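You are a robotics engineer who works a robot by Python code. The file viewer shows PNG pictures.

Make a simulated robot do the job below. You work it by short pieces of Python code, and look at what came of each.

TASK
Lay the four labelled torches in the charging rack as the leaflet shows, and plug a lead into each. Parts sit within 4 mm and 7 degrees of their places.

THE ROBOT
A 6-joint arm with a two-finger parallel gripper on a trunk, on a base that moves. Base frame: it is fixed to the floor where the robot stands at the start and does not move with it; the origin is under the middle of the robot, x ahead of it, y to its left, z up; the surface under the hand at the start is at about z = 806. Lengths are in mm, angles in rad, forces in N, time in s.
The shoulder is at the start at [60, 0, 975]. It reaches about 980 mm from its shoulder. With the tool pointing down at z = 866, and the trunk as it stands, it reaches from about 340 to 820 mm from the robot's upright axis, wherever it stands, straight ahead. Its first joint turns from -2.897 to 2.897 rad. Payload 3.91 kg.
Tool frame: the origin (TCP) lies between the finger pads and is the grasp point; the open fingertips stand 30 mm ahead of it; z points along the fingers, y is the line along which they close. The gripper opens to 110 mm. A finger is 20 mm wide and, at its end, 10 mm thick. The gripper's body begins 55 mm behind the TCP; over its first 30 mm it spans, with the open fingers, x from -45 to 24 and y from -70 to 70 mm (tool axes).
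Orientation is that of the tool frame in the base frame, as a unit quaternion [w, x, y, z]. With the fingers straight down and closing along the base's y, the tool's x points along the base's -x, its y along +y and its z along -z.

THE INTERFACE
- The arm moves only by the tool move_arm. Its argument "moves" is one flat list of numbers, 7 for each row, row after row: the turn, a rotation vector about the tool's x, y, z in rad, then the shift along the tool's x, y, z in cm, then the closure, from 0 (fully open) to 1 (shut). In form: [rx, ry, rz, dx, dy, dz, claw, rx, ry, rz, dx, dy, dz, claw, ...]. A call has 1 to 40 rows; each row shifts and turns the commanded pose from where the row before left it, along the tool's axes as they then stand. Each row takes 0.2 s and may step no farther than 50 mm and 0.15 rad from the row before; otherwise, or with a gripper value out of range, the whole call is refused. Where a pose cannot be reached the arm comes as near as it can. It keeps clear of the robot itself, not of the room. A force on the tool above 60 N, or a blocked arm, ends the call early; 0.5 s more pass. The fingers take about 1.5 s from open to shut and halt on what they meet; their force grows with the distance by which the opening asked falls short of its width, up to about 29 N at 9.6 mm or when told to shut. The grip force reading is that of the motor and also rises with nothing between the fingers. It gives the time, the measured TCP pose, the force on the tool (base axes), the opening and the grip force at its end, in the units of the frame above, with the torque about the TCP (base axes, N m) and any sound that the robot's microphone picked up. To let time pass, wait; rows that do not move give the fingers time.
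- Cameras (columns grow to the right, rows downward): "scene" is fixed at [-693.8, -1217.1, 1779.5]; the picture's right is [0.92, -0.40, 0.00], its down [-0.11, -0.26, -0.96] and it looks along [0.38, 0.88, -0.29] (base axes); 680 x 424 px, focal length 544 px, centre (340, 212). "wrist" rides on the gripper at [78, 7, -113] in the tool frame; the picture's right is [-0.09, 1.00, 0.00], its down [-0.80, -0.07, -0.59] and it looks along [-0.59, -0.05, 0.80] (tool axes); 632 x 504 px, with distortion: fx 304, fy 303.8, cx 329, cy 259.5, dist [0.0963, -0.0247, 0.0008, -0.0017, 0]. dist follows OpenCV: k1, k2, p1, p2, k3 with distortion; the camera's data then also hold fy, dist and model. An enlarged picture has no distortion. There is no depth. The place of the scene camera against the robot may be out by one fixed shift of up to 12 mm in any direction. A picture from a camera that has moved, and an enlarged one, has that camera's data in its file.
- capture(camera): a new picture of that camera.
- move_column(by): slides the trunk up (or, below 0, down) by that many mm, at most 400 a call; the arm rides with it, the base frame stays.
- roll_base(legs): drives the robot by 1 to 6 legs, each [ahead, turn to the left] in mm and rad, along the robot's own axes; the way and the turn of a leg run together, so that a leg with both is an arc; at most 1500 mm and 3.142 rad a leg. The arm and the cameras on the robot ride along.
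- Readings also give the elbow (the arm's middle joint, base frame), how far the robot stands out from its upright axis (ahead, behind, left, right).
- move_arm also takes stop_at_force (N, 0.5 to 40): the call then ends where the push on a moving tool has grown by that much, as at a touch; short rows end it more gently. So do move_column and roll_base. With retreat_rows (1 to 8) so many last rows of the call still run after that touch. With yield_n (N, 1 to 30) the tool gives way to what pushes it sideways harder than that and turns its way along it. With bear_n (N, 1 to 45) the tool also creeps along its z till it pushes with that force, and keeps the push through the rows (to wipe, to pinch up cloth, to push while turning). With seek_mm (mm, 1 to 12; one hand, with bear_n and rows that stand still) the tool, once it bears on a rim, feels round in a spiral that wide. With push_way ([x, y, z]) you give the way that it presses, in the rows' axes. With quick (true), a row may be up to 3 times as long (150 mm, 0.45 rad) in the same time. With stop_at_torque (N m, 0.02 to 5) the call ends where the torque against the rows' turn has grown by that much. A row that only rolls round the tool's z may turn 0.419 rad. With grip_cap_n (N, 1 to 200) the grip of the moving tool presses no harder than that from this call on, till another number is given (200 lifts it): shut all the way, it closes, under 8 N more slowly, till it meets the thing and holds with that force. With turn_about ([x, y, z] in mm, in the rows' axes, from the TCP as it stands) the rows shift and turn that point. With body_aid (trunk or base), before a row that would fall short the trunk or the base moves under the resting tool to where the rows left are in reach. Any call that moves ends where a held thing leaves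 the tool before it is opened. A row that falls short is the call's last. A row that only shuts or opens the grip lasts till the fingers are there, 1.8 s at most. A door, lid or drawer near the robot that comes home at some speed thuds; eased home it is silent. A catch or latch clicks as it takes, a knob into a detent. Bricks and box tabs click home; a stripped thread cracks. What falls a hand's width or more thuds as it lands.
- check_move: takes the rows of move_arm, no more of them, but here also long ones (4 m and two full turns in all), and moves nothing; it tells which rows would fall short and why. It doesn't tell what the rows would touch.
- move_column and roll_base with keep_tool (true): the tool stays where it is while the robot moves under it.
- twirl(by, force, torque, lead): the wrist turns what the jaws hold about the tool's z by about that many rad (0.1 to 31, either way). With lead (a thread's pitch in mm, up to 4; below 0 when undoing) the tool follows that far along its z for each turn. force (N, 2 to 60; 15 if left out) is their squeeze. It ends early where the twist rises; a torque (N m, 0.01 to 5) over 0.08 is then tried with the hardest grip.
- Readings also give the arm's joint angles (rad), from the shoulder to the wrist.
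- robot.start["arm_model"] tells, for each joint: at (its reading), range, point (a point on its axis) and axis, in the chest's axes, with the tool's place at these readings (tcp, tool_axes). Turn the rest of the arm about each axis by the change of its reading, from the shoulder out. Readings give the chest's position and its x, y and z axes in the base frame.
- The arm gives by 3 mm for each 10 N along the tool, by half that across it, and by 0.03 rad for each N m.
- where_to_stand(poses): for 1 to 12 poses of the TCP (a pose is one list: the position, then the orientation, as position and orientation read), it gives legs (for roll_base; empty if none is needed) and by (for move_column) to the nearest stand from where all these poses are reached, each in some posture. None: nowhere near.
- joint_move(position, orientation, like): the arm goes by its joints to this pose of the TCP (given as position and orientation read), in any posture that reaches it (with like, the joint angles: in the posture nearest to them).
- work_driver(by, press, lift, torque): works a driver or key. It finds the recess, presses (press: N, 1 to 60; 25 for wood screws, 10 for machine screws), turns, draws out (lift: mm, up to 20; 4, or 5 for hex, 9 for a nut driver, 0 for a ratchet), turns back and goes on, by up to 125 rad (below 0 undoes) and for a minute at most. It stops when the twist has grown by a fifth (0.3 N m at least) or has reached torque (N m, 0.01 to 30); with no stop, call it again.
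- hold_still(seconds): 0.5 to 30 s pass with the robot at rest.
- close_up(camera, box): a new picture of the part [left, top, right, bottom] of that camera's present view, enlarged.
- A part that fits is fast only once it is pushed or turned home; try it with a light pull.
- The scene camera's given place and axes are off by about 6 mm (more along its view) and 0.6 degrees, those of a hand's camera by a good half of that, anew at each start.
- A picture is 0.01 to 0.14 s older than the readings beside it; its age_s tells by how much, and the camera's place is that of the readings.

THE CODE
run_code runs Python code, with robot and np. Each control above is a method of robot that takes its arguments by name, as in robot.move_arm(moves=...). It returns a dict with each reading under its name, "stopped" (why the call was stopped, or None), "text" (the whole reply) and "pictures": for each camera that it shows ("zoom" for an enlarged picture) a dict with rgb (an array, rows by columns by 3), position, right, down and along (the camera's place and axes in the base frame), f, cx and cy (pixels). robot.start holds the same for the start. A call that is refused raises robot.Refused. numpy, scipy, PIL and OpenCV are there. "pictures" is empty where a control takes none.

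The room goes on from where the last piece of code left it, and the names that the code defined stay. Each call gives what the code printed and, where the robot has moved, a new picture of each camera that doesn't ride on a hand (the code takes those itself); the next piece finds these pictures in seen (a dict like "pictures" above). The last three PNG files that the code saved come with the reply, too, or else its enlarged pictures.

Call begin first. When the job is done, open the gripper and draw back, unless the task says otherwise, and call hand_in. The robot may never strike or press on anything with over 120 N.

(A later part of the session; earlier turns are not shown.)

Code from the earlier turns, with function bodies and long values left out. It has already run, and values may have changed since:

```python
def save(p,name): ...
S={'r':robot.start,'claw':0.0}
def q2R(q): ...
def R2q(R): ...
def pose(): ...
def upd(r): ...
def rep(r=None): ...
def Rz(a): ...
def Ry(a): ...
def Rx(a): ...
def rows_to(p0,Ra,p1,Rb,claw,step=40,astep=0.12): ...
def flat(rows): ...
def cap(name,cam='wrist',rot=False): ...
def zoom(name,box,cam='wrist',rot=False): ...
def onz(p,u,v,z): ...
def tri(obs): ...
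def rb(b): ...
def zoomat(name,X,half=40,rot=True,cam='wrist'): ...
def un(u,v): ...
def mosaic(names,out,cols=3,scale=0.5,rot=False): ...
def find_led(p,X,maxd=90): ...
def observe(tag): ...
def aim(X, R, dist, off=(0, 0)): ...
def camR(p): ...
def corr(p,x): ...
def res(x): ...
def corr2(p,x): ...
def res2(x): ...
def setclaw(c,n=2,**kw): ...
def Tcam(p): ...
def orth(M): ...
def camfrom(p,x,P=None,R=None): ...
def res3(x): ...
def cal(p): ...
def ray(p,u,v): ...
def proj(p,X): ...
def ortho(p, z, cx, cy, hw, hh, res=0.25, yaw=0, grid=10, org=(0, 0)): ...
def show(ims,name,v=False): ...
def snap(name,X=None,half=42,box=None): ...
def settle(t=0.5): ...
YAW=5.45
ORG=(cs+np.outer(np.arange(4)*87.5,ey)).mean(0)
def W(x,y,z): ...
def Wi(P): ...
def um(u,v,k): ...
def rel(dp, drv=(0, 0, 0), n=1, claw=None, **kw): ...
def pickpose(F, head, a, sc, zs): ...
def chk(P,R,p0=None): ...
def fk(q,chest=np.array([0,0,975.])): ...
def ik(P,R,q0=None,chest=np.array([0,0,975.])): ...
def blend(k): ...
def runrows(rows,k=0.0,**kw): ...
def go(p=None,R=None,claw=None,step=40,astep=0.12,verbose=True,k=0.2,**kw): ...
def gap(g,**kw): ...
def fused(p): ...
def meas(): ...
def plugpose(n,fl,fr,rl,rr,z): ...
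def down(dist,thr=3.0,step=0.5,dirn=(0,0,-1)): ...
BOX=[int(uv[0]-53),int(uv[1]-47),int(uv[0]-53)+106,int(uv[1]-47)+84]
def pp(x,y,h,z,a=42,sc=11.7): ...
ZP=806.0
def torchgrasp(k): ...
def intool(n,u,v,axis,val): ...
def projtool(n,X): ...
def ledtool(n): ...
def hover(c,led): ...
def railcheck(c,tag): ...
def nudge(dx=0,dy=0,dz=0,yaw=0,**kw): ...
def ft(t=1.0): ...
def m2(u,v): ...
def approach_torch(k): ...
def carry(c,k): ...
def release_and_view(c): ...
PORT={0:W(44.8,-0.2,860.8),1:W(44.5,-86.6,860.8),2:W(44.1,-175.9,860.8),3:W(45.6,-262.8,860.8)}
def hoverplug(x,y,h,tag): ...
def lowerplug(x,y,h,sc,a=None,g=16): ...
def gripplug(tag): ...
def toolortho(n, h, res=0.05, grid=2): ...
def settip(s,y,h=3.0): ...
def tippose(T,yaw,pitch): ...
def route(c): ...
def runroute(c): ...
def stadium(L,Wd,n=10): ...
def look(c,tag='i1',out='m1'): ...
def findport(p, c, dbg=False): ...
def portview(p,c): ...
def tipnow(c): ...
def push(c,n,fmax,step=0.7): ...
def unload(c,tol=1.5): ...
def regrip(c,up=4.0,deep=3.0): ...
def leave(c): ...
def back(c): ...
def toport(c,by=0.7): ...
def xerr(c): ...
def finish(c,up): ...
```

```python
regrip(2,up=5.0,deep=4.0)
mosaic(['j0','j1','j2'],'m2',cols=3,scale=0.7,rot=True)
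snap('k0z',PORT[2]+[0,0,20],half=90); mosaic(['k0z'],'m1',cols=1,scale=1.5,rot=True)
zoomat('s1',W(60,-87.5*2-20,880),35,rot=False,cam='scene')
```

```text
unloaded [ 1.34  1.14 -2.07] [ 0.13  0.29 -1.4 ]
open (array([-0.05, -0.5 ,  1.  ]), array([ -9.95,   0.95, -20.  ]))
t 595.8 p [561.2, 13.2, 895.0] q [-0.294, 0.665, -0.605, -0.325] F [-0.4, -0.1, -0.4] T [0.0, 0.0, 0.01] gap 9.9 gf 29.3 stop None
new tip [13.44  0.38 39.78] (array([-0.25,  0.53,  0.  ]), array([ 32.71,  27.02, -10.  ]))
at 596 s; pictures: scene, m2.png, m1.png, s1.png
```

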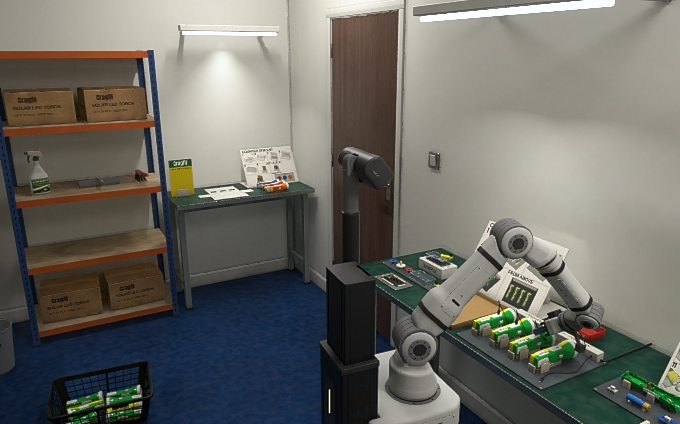

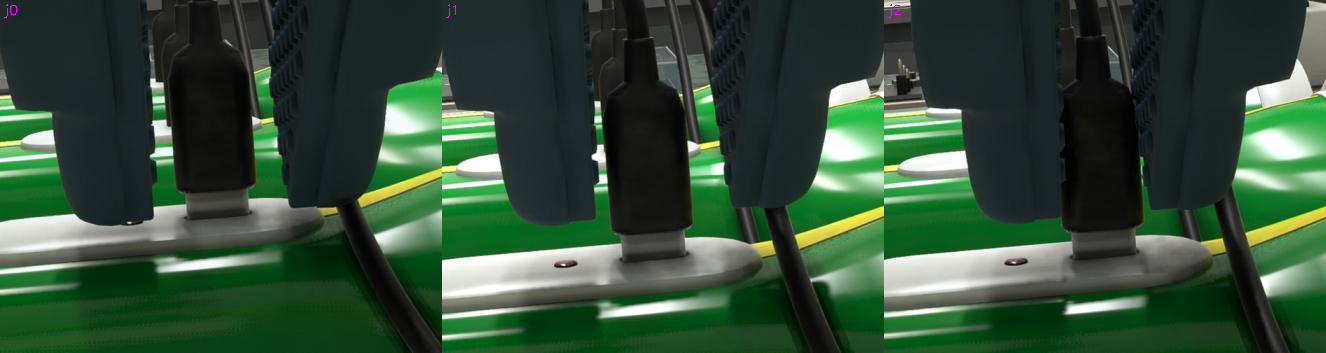

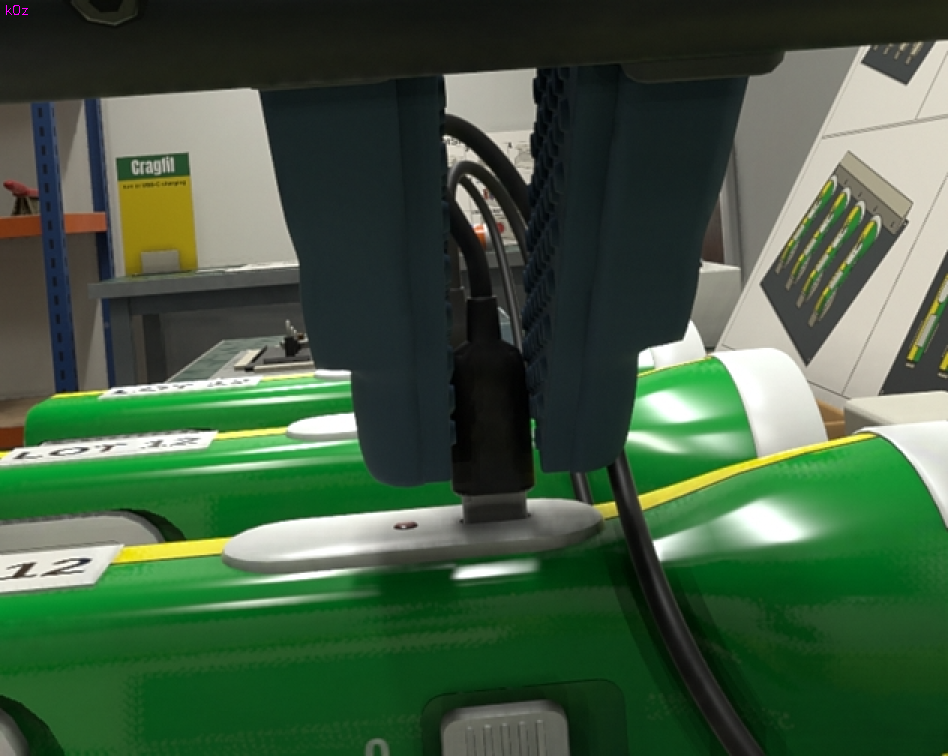

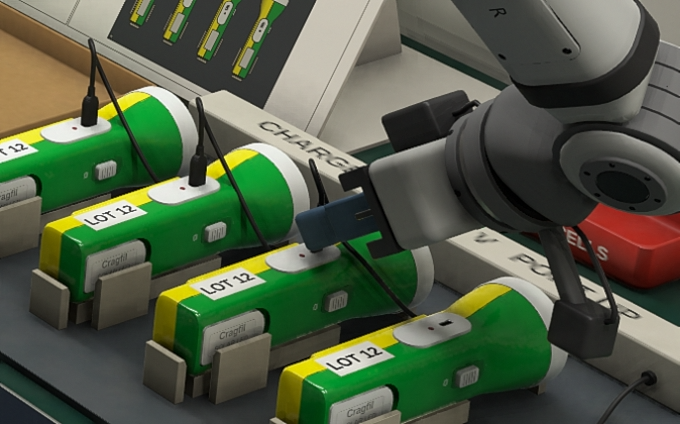

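```python
nudge(dz=-2.0,step=0.7)
push(2,16,16,step=0.8)
snap('i0z',box=BOX); mosaic(['i0z'],'m2',cols=1,scale=1.5,rot=True)
```

```text
[ 1.85  0.93 -1.55] [-0.22  0.82  5.3 ] [203.84  30.78  20.  ] ry 38.5 []
[ 1.72  1.02 -2.04] [-0.02  0.81  8.  ] [264.52  35.03  30.  ] ry 33.1 []
[ 1.85  1.37 -2.49] [-0.15  0.52  9.7 ] [222.8   18.92   0.  ] ry 23.0 []
[ 2.03  1.1  -4.2 ] [-0.11  0.91  9.  ] [201.95  10.87   0.  ] ry 22.4 ['heard: snap']
[ 1.83  1.49 -5.63] [-1.54  1.75  7.3 ] [239.86 -12.84  20.  ] ry 32.9 []
[ 1.7   1.29 -6.26] [-1.67 -0.64  8.  ] [204.79  40.73  30.  ] ry 25.6 []
[ 1.7   1.29 -6.26] [-2.01 -1.11  8.6 ] [173.98  33.63   0.  ] ry 20.2 []
[ 1.72  0.75 -6.36] [-1.87 -0.63 10.3 ] [203.84  30.78  30.  ] ry 19.8 []
[ 1.97  1.07 -6.32] [-1.93 -1.32 13.3 ] [282.53  13.23  60.  ] ry 21.2 []
[ 1.94  1.08 -6.3 ] [-1.3  -0.98 12.7 ] [258.37  75.8   30.  ] ry 20.3 []
[ 2.36  0.46 -6.33] [-1.97  0.39 14.9 ] [356.97  56.35  50.  ] ry 24.0 []
[ 2.36  0.46 -6.34] [-0.77 -0.73 17.  ] [369.77  85.27  20.  ] ry 21.8 []
at 609 s; pictures: scene, m2.png
```

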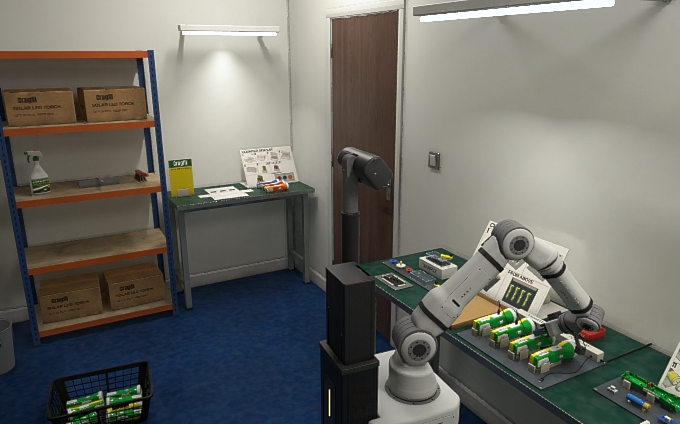

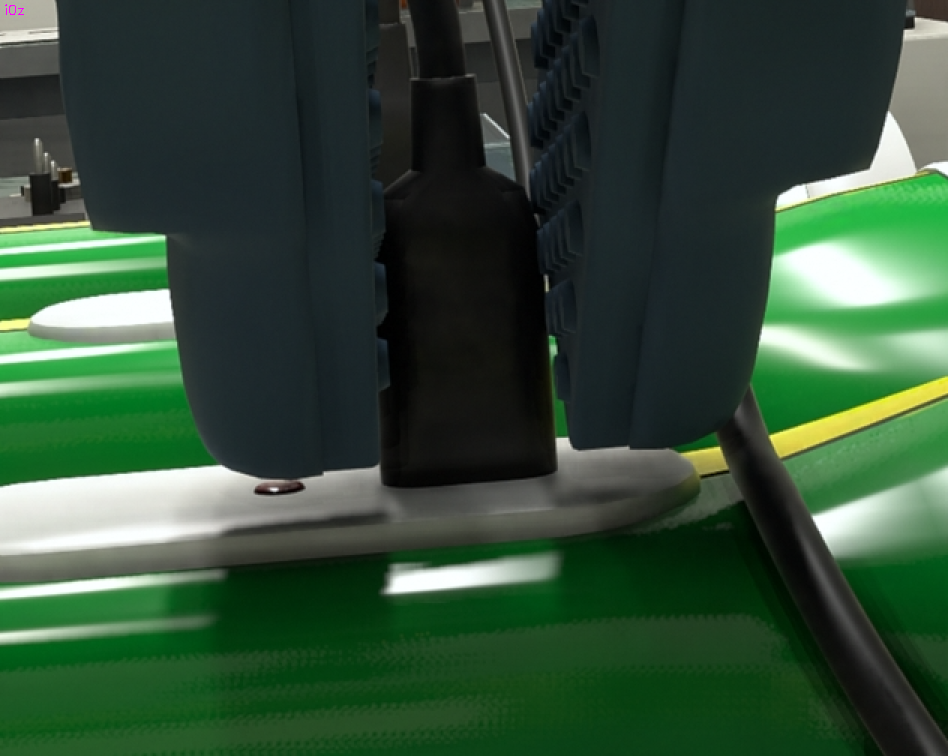

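```python
leave(2)
```

```text
unloaded [ 1.56  1.44 -6.33] [-1.83 -1.33  0.9 ]
t 616.5 p [561.7, 1.3, 892.5] q [-0.292, 0.665, -0.605, -0.326] F [0.1, 0.3, 0.4] T [0.0, 0.0, -0.01] gap 17.8 gf 0.0 stop None
t 618.6 p [565.4, -31.3, 903.3] q [-0.293, 0.665, -0.605, -0.325] F [-0.1, 0.0, -0.7] T [0.02, -0.01, 0.03] gap 17.8 gf 0.0 stop None
at 619 s; pictures: scene, m1.png, s1.png
```

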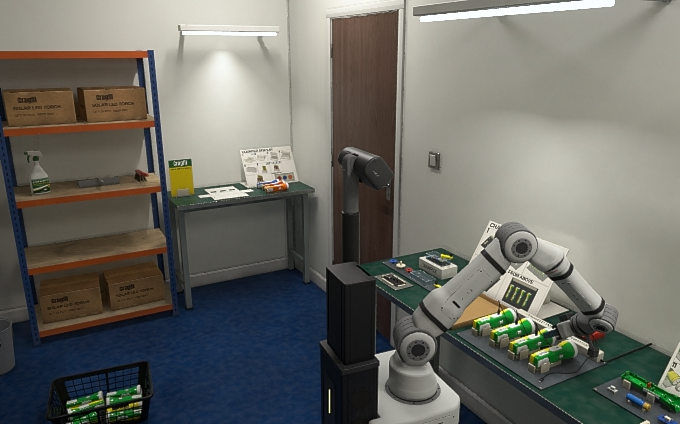

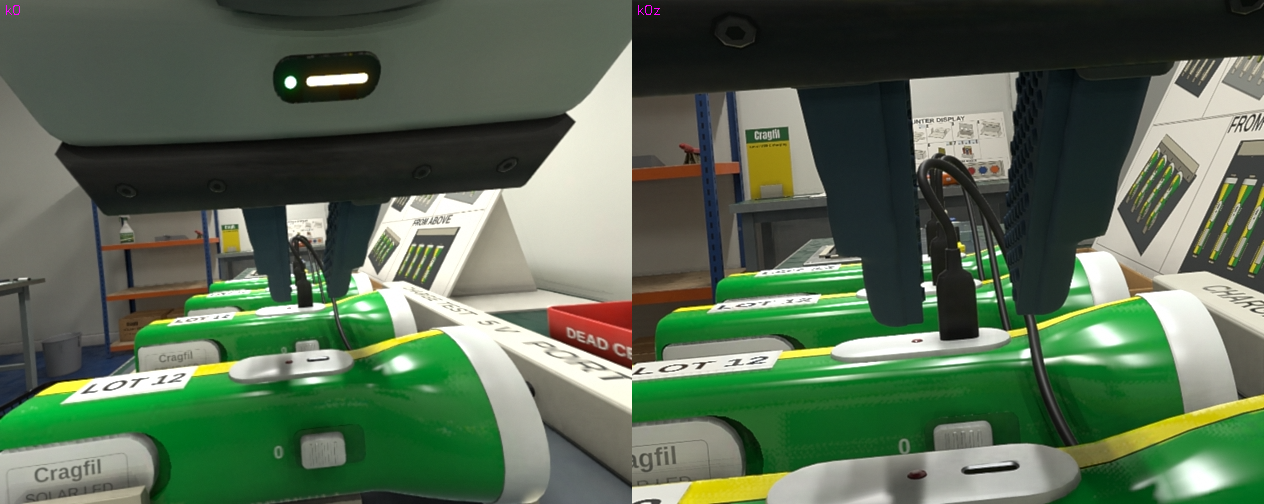

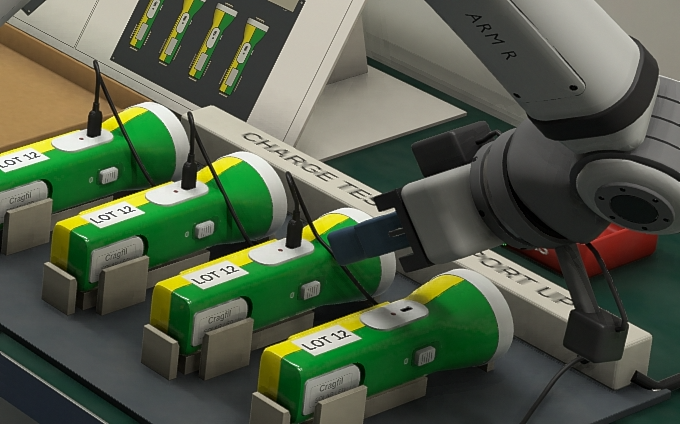

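```python
def m15(u,v): return 631-u/1.5,503-v/1.5
f=Wi(onz('b5z',*m15(838,612),810)); b=Wi(onz('b5z',*m15(814,560),810)); h=np.degrees(np.arctan2(*(f-b)[[1,0]]))%360; print(f,h)
back(2)
snap('n0'); mosaic(['n0'],'m1',cols=1,scale=1,rot=True)
hoverplug(f[0],f[1],180,'q3')
```

```text
[ -82.99 -313.12  810.  ] 195.65432524510607
t 627.2 p [473.5, -103.4, 980.0] q [-0.216, -0.046, 0.975, -0.009] F [0.1, -1.0, -0.2] T [0.0, -0.02, 0.04] gap 17.8 gf 0.0 stop None
t 633.0 p [457.0, -113.1, 867.1] q [-0.324, -0.045, 0.945, -0.014] F [0.1, 0.1, 0.3] T [0.0, -0.01, -0.03] gap 29.9 gf 0.1 stop None
at 633 s; pictures: scene, m1.png, m2.png
```

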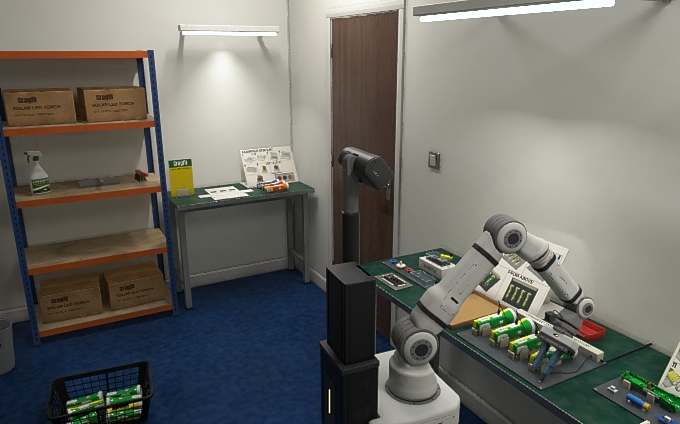

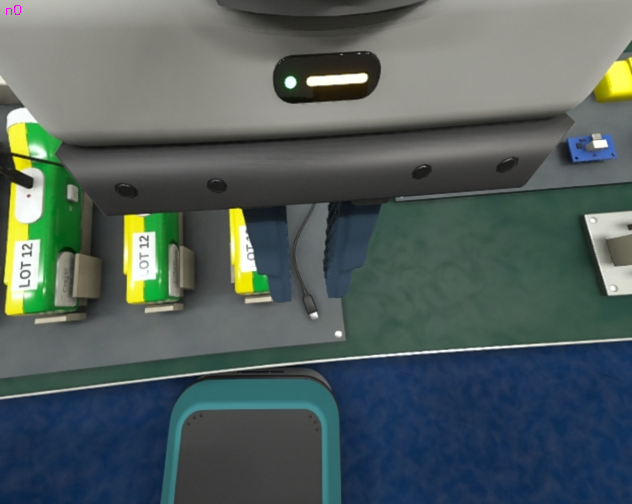

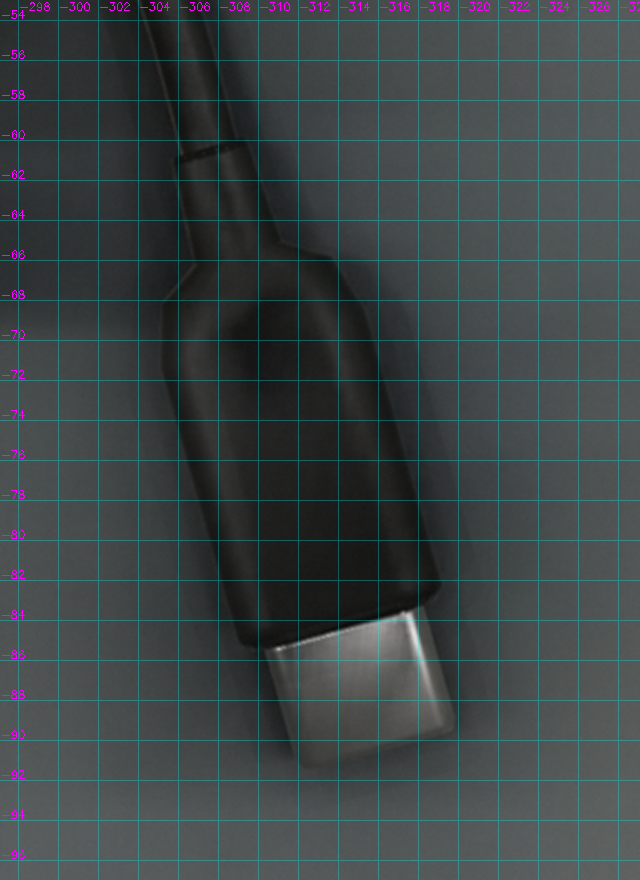

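```python
go(S['CP']+[-10,0,45],verbose=False)
P,R=pickpose(W(-84.3,-314.2,0),195.5+YAW,0,14,ZP)
go(P+[0,0,70],R,claw=1-17/110,verbose=False); go(P+[0,0,36],R,step=10,verbose=False)
r=go(P+[0,0,5],R,step=3,stop_at_force=3)
if not r['stopped']: r=down(9,thr=2.5)
Pm,Rm=meas(); c=Wi(Pm+Rm@[-10,0,30]); print('corner',c); snap('c1z',box=BOX)
if c[2]<807:
    setclaw(1.0); rep()
    for x,y,h,z in [(-84.3,-314.2,195.5,812),(-88,-322,185,816),(-90,-329,175,812)]:
        r=go(*pp(x,y,h,z,a=0,sc=14),step=5,astep=0.08,verbose=False); rep()
        if r['stopped']: break
    r=down(9,thr=2.5)
    gap(24); settle(); snap('c2z',box=BOX)
    go(S['CP']+[0,0,70],step=15,verbose=False); settle(); snap('c4'); snap('c4z',W(-75,-325,810),half=70)
    mosaic(['c1z','c2z'],'m1',cols=2,scale=1)
    show([ortho('c4z',810,-70,-320,35,40,res=0.1,yaw=YAW,org=ORG,grid=5)],'m2')
```

```text
t 639.3 p [447.3, -112.6, 840.7] q [0.0, -0.181, 0.984, -0.001] F [0.0, -0.1, 0.2] T [0.01, 0.01, -0.02] gap 16.7 gf 0.1 stop None
   err [ 0.46  1.42 -1.1 ] [-0.22 -0.03 -0.15]
t 642.4 p [446.8, -112.5, 836.3] q [0.0, -0.181, 0.984, -0.001] F [0.6, 0.0, 0.6] T [0.01, 0.02, 0.02] gap 16.7 gf 0.0 stop stopped in row 13: the force on the tool changed by as much as was asked; the commanded pose now lies on the row's line, as far along as the tool got
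corner [ -70.83 -309.69  805.73]
t 643.3 p [446.8, -112.4, 836.3] q [0.0, -0.181, 0.984, -0.001] F [0.0, 0.0, 0.9] T [0.0, 0.0, 0.03] gap 9.9 gf 29.5 stop None
t 644.0 p [446.4, -113.1, 842.1] q [0.002, -0.185, 0.983, 0.002] F [-0.1, -0.5, 0.1] T [0.06, 0.0, 0.0] gap 9.9 gf 28.6 stop None
t 645.1 p [442.5, -122.2, 847.5] q [-0.001, -0.092, 0.996, 0.001] F [-0.9, 0.1, 0.3] T [-0.03, 0.0, -0.05] gap 9.9 gf 28.6 stop None
t 646.1 p [442.5, -130.6, 843.2] q [-0.002, -0.007, 1.0, 0.001] F [-0.5, 0.0, 0.1] T [-0.01, -0.03, 0.02] gap 9.9 gf 29.3 stop None
t 649.6 p [441.6, -131.0, 835.4] q [-0.002, -0.008, 1.0, 0.001] F [-0.6, 0.0, 0.5] T [-0.02, 0.03, 0.01] gap 9.9 gf 29.7 stop stopped in row 15: the force on the tool changed by as much as was asked; the commanded pose now lies on the row's line, as far along as the tool got
at 653 s; pictures: scene, m1.png, m2.png
```

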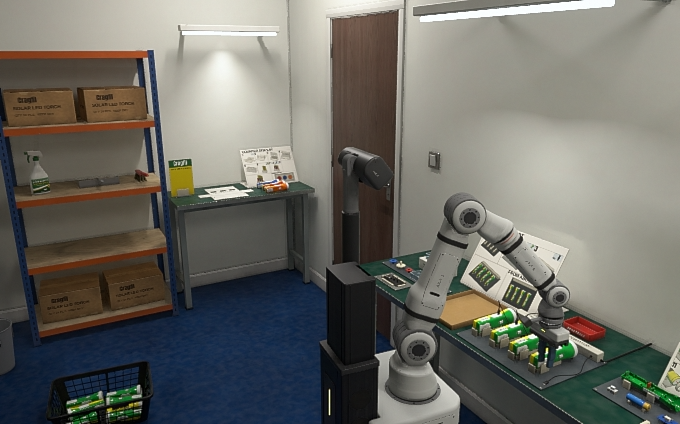

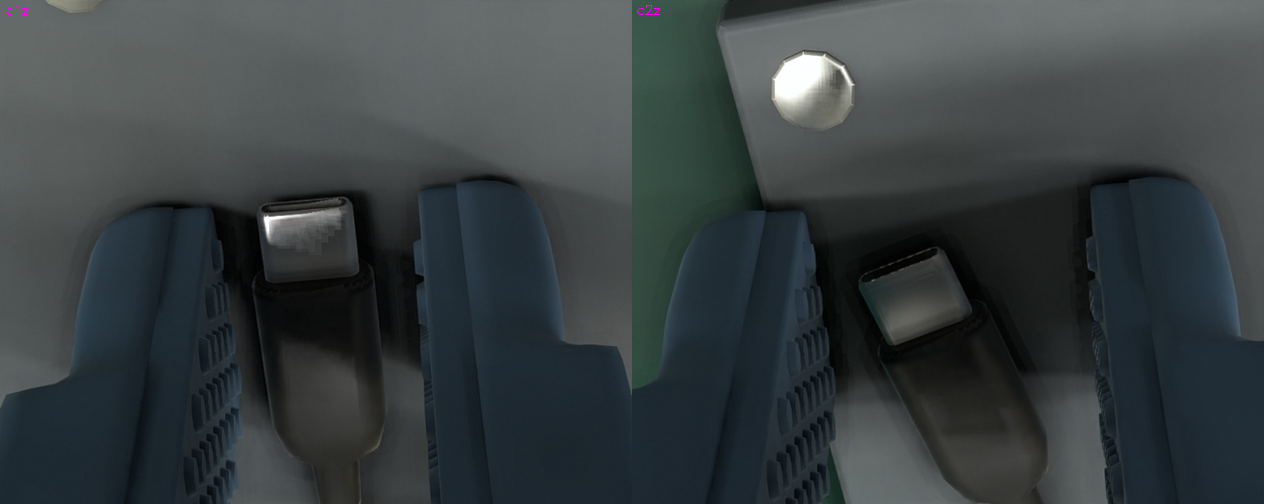

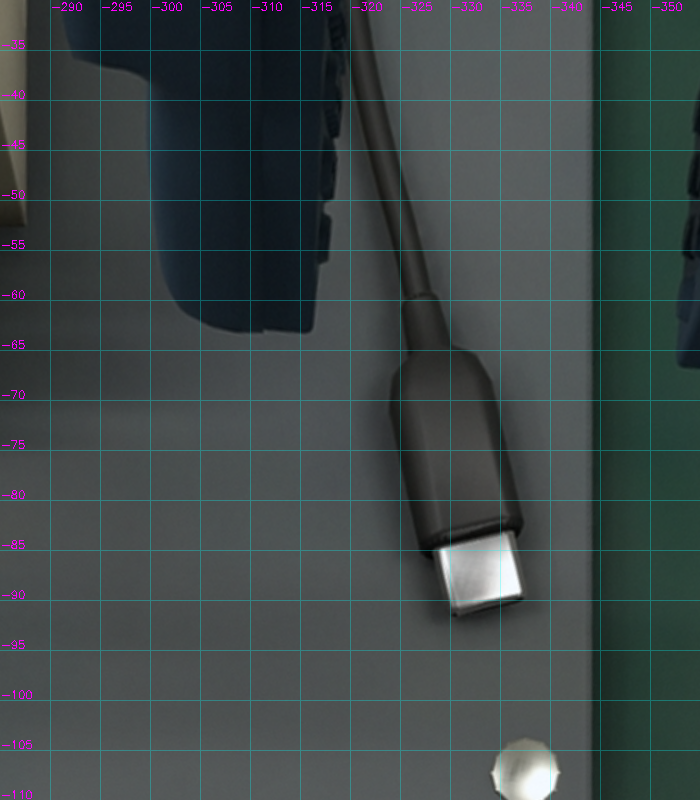

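```python
hoverplug(-84,-332.3,193.5,'q3')
```

```text
t 660.3 p [457.0, -125.2, 869.0] q [-0.321, -0.153, 0.933, -0.056] F [-0.1, -0.5, -0.2] T [-0.01, 0.02, 0.02] gap 29.8 gf 0.0 stop None
at 660 s; pictures: scene, m2.png
```

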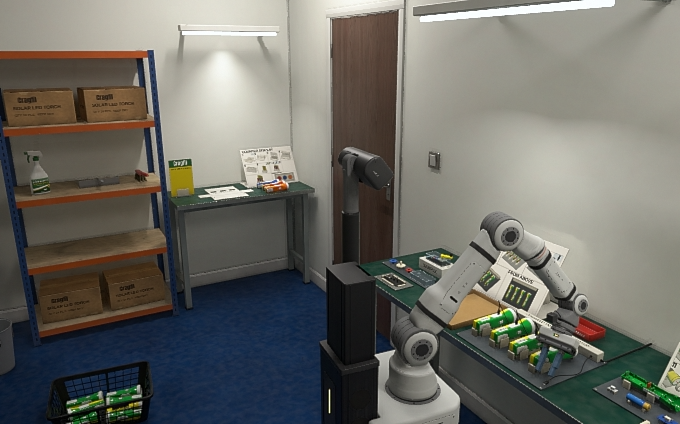

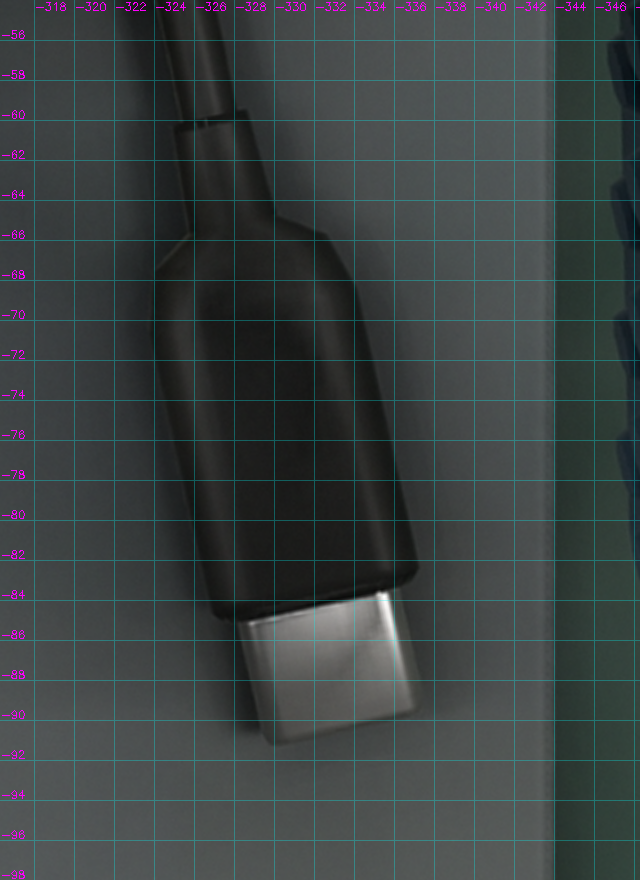

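```python
lowerplug(-84.0,-332.2,192.5,14.8)
Pm,Rm=meas()
if (Pm+Rm@[-10,0,30])[2]<806.8:
    gripplug('g3'); show([toolortho('g3a',4.2),toolortho('g3b',4.2)],'m2')
```

```text
t 669.2 p [468.9, -125.2, 837.0] q [-0.32, -0.147, 0.935, -0.051] F [-0.5, -1.2, 1.2] T [0.01, 0.02, 0.01] gap 16.0 gf 0.0 stop stopped in row 12: the force on the tool changed by as much as was asked; the commanded pose now lies on the row's line, as far along as the tool got
t 669.2 p [468.9, -125.2, 837.0] q [-0.32, -0.147, 0.935, -0.051] F [-0.5, -1.2, 1.2] T [0.01, 0.02, 0.01] gap 16.0 gf 0.0 stop stopped in row 12: the force on the tool changed by as much as was asked; the commanded pose now lies on the row's line, as far along as the tool got
corner [ -69.52 -329.09  806.23] (array([0.35, 0.47, 0.  ]), array([ -2.85, -29.86, -50.  ]))
t 671.6 p [468.2, -125.5, 836.3] q [-0.32, -0.147, 0.935, -0.051] F [0.0, 1.2, 0.5] T [0.0, -0.03, 0.01] gap 9.5 gf 28.7 stop None
t 675.9 p [485.8, -123.0, 897.7] q [-0.32, -0.147, 0.934, -0.051] F [-0.7, 0.4, 0.2] T [0.02, -0.01, -0.01] gap 9.5 gf 29.2 stop None
at 676 s; pictures: scene, m1.png, m2.png
```

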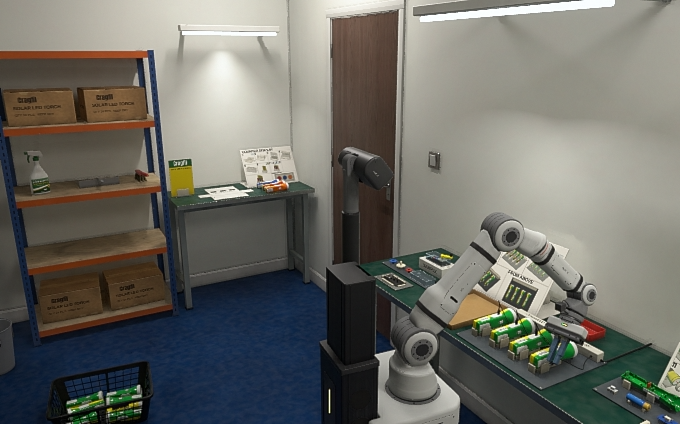

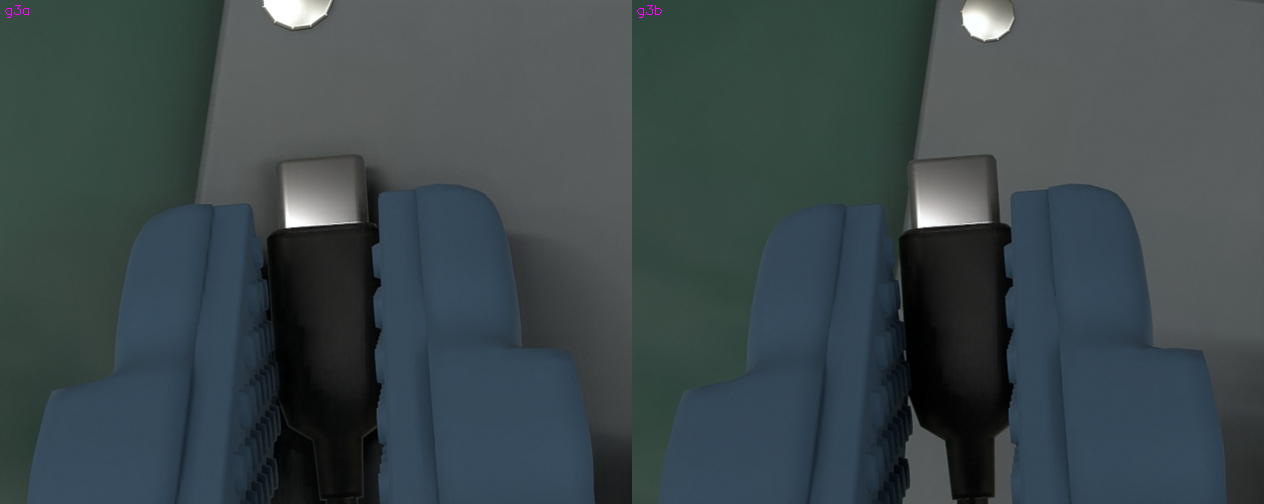

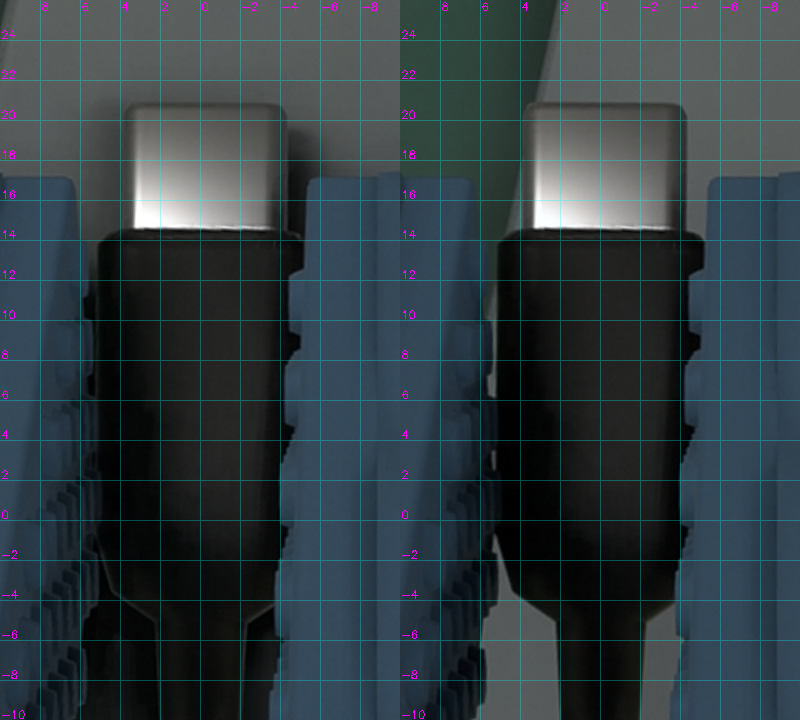

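```python
settip(20.9,-0.25)
toport(3,by=0.7)
```

```text
tip [ 8.35  0.25 40.45] a 37.84028669194661
t 686.0 p [570.5, -78.9, 896.9] q [-0.297, 0.665, -0.604, -0.323] F [-0.1, 0.2, 0.3] T [0.02, -0.02, 0.0] gap 9.5 gf 29.1 stop None
tip-port (rack axes) [0.82 0.38 4.1 ] axis [ 0.01 -0.   -1.  ] wide [-1.   -0.   -0.01]
port not found
at 686 s; pictures: scene, m1.png, s1.png
```

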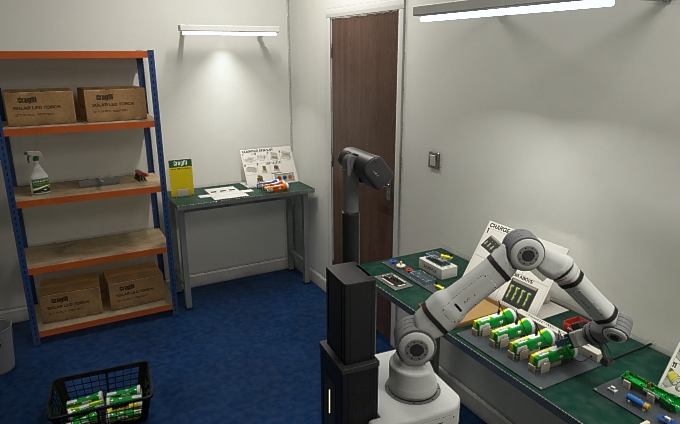

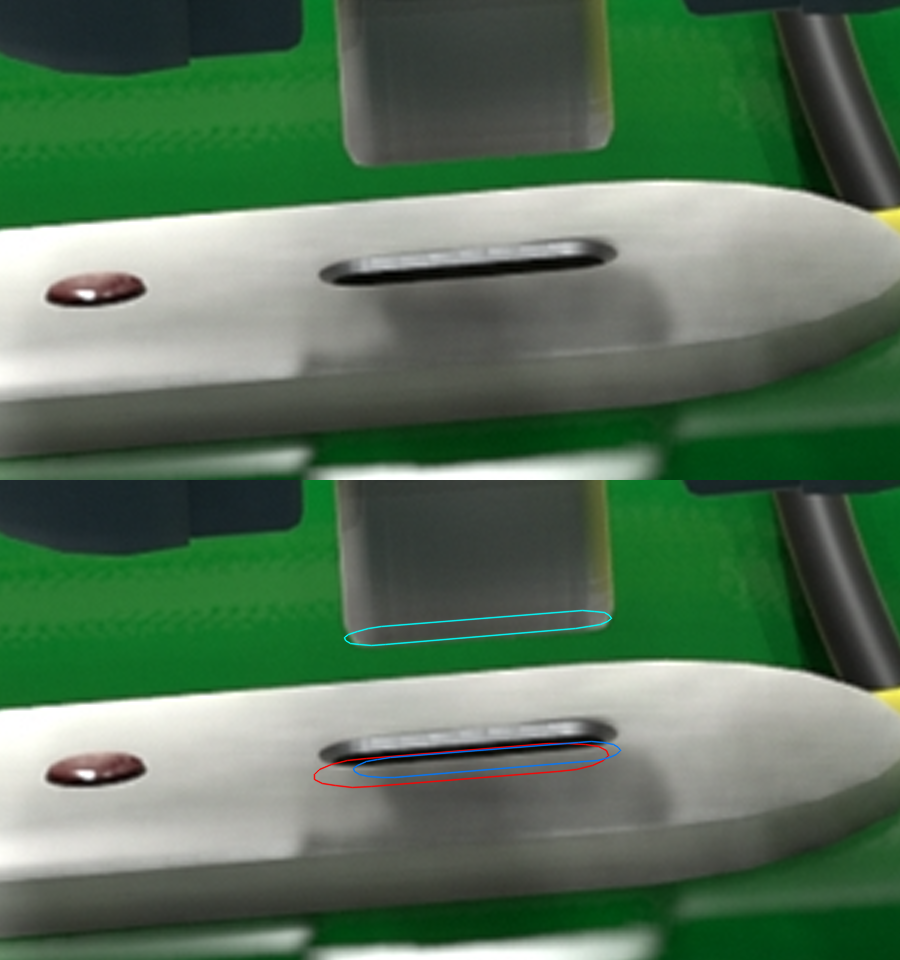

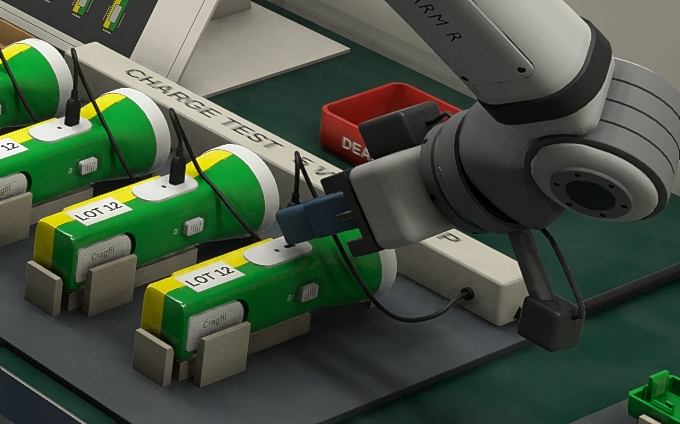

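```python
nudge(-0.6,0.3,0)
r=down(8,thr=2.5,step=0.3); print(ft(),tipnow(3))
p=look(3)
```

```text
t 690.4 p [568.3, -79.0, 892.6] q [-0.297, 0.665, -0.604, -0.324] F [-0.2, 0.4, -0.6] T [-0.02, 0.01, 0.01] gap 9.5 gf 29.6 stop stopped in row 15: the force on the tool changed by as much as was asked; the commanded pose now lies on the row's line, as far along as the tool got
(array([-1. , -0. ,  0.1]), array([-8.06, 20.86, 10.  ])) [-0.44  0.82  0.39]
tip-port (rack axes) [-0.44  0.82  0.39] axis [ 0. -0. -1.] wide [-1. -0. -0.]
at 692 s; pictures: scene, m1.png
```

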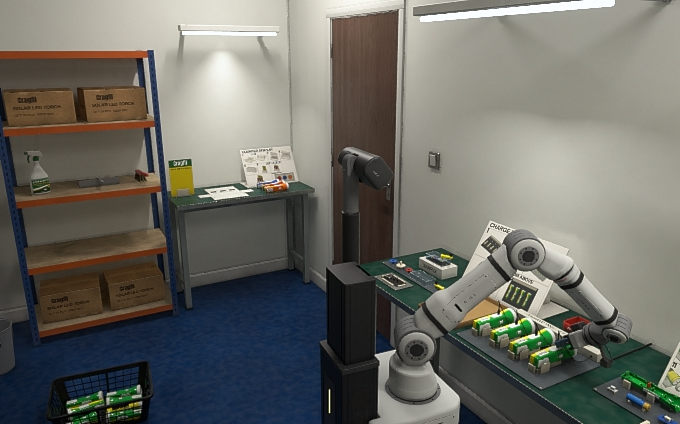

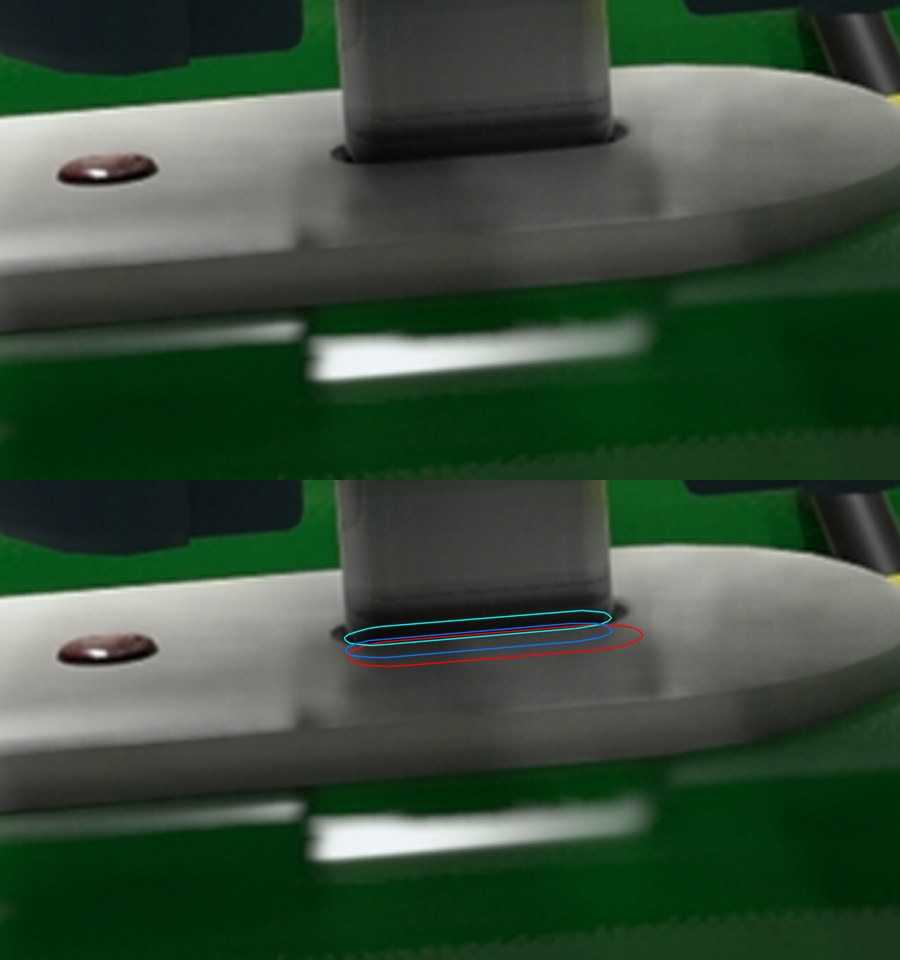

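```python
push(3,7,7.5,step=0.8)
snap('j3',box=BOX); mosaic(['j3'],'m2',cols=1,scale=1.5,rot=True)
```

```text
[-0.07  0.61  0.61] [-1.9   0.08 -0.3 ] [-27.96  22.76  40.  ] ry -279.6 []
[-0.17  1.42  0.1 ] [-1.51 -2.17  3.2 ] [11.85 18.96 40.  ] ry 3.7 []
[-0.1   0.89 -0.14] [-0.65 -1.55  2.  ] [65.43 54.03 10.  ] ry 32.7 []
[-0.1   1.21 -0.25] [-0.14  0.62  5.1 ] [106.2   60.19   0.  ] ry 20.8 []
[-0.25  1.02 -0.84] [-0.81  0.98  5.3 ] [135.11  47.38   0.  ] ry 25.5 []
[ 0.27  1.13 -2.12] [-0.6   1.06  7.  ] [205.74  50.69 -10.  ] ry 29.4 []
[ 0.11  0.91 -2.57] [-0.69  0.17  7.5 ] [200.05  -9.04  40.  ] ry 26.7 []
at 699 s; pictures: scene, m2.png
```

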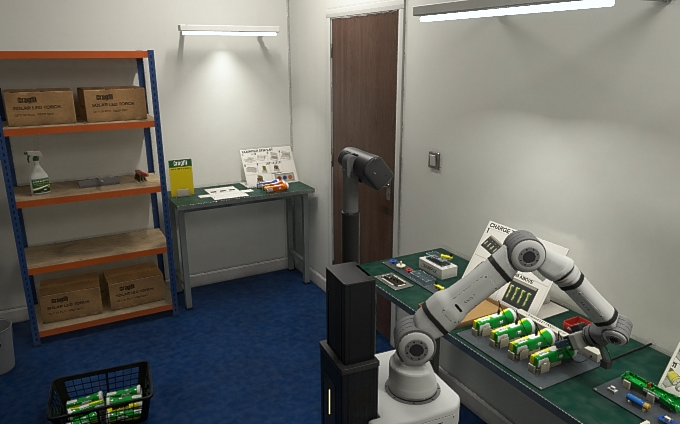

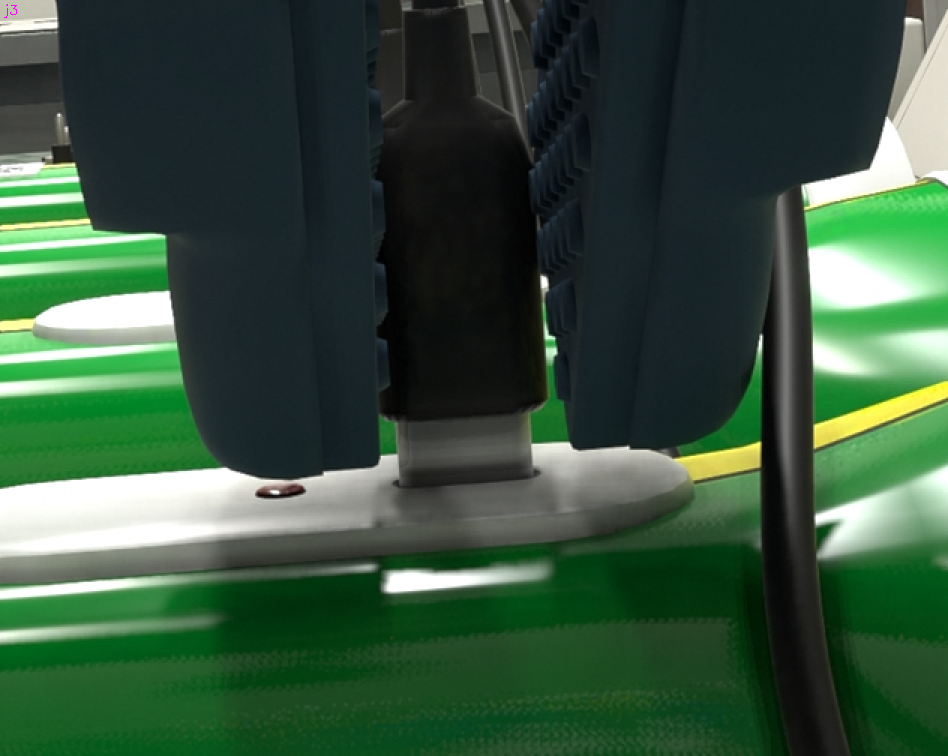

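```python
finish(3,3.5)
```

```text
[-0.25  1.08 -2.23] [-0.88  0.28  7.4 ] [263.57  25.08   0.  ] ry 35.6 []
[ 0.12  1.02 -2.76] [-0.82 -0.12  9.3 ] [296.29  52.1    0.  ] ry 31.9 []
[-0.07  0.95 -2.98] [-1.35 -1.48 10.8 ] [269.27  84.81  30.  ] ry 24.9 []
[ 0.23  1.25 -3.31] [ 0.99 -0.19 10.9 ] [345.11  37.39  40.  ] ry 31.7 []
[ 0.56  1.3  -5.42] [-1.43 -1.27  8.7 ] [188.68  82.45  40.  ] ry 21.7 ['heard: snap']
[-0.09  0.88 -5.84] [-2.21 -1.09 11.9 ] [267.37  64.9   40.  ] ry 22.5 []
unloaded [-0.05  0.98 -4.48] [-0.73 -0.23 -2.1 ]
open (array([ 0.6 , -0.06, -0.3 ]), array([ -9.95,   0.95, -10.  ]))
t 712.8 p [569.0, -75.2, 894.2] q [-0.296, 0.666, -0.603, -0.325] F [-0.1, 0.6, 0.2] T [-0.01, 0.0, 0.04] gap 9.7 gf 29.3 stop None
new tip [14.59 -0.1  41.36] (array([-0.68,  0.27,  0.3 ]), array([ -7.11,  30.81, -10.  ]))
[ 0.73  0.63 -5.44] [0.55 0.55 8.  ] [182.04  12.77 -10.  ] ry 22.8 []
[ 0.54  1.09 -6.73] [-1.42 -1.17  7.4 ] [162.13  14.67  30.  ] ry 21.9 []
[ 0.66  0.83 -6.41] [-2.48 -0.77 10.3 ] [247.46  66.8   20.  ] ry 24.0 []
[ 0.67  0.85 -6.41] [-2.48 -0.77 11.2 ] [255.52  45.94  50.  ] ry 22.8 []
[ 1.09  1.31 -7.25] [-3.41  0.02 13.1 ] [291.08 102.82  50.  ] ry 22.2 []
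[ 1.09  1.31 -7.25] [-2.78  0.37 14.1 ] [352.71 117.03  30.  ] ry 25.0 []
[ 0.94  1.19 -7.1 ] [-2.47 -0.67 15.9 ] [402.48 112.28  80.  ] ry 25.3 []
[ 0.55  1.17 -7.11] [-1.05 -0.5  18.6 ] [447.51  57.76  40.  ] ry 24.1 []
at 722 s; pictures: scene, m2.png
```

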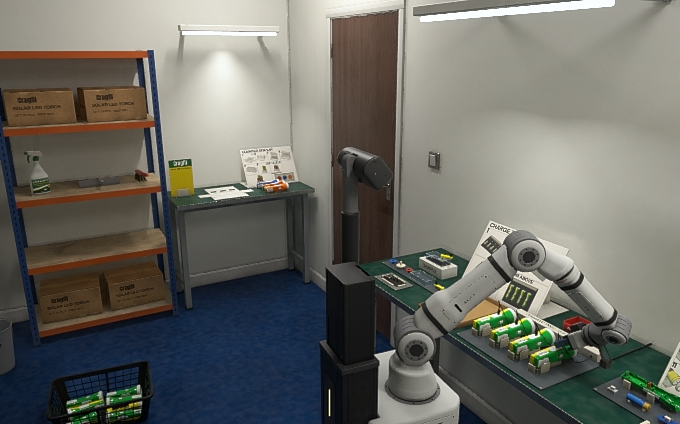

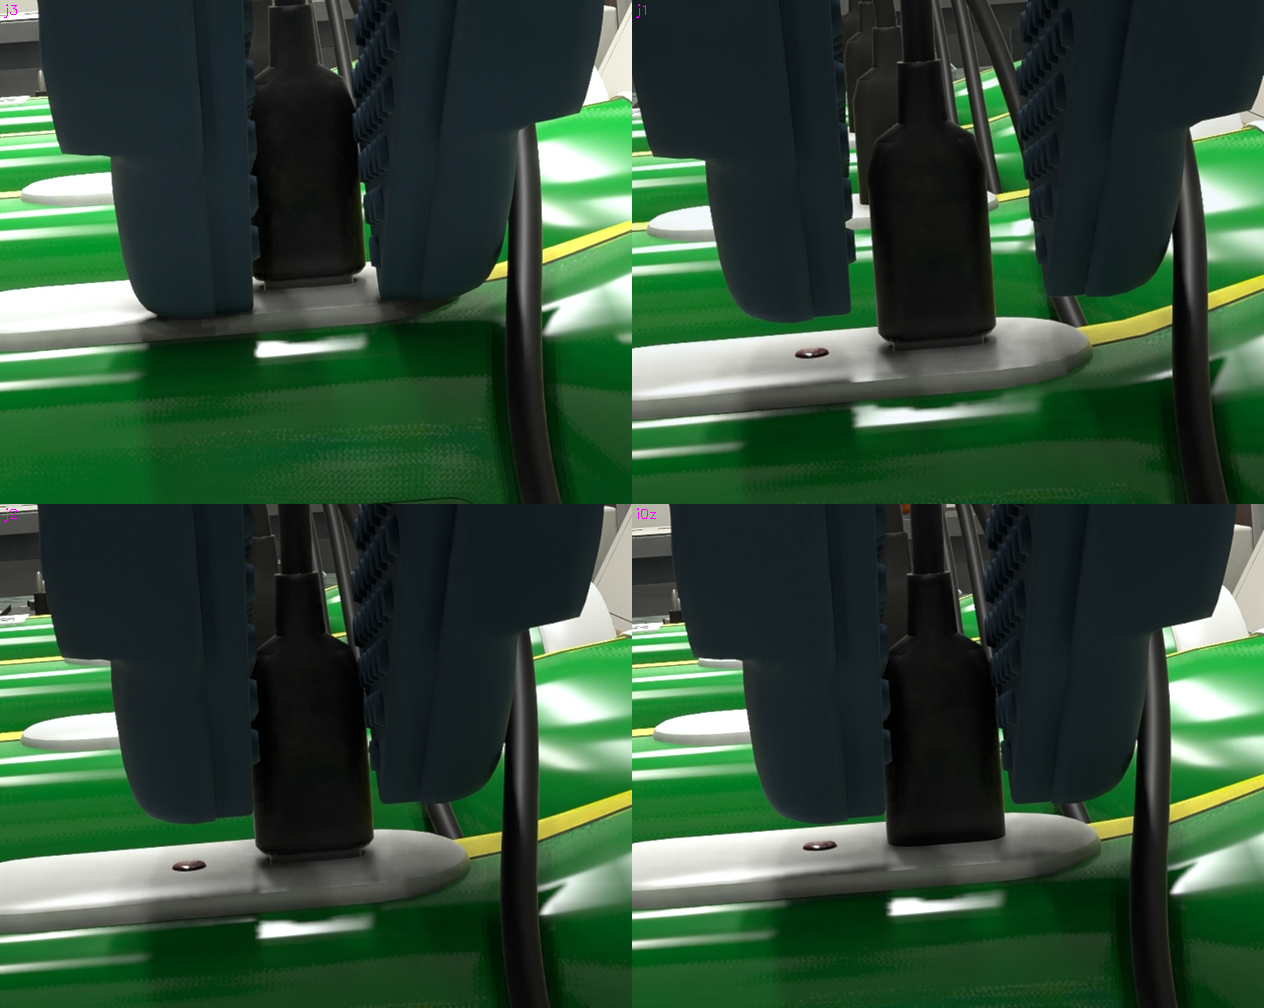

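```python
leave(3)
```

```text
unloaded [ 0.46  1.77 -6.69] [-0.71 -0.03  0.  ]
t 729.5 p [570.0, -85.6, 892.7] q [-0.296, 0.666, -0.603, -0.324] F [0.1, 0.1, 0.0] T [0.01, 0.02, 0.02] gap 17.7 gf 0.1 stop None
t 731.8 p [574.6, -118.3, 904.9] q [-0.296, 0.666, -0.603, -0.324] F [0.3, -1.0, -0.6] T [-0.02, 0.01, 0.04] gap 17.7 gf 0.1 stop None
at 732 s; pictures: scene, m1.png, s1.png
```

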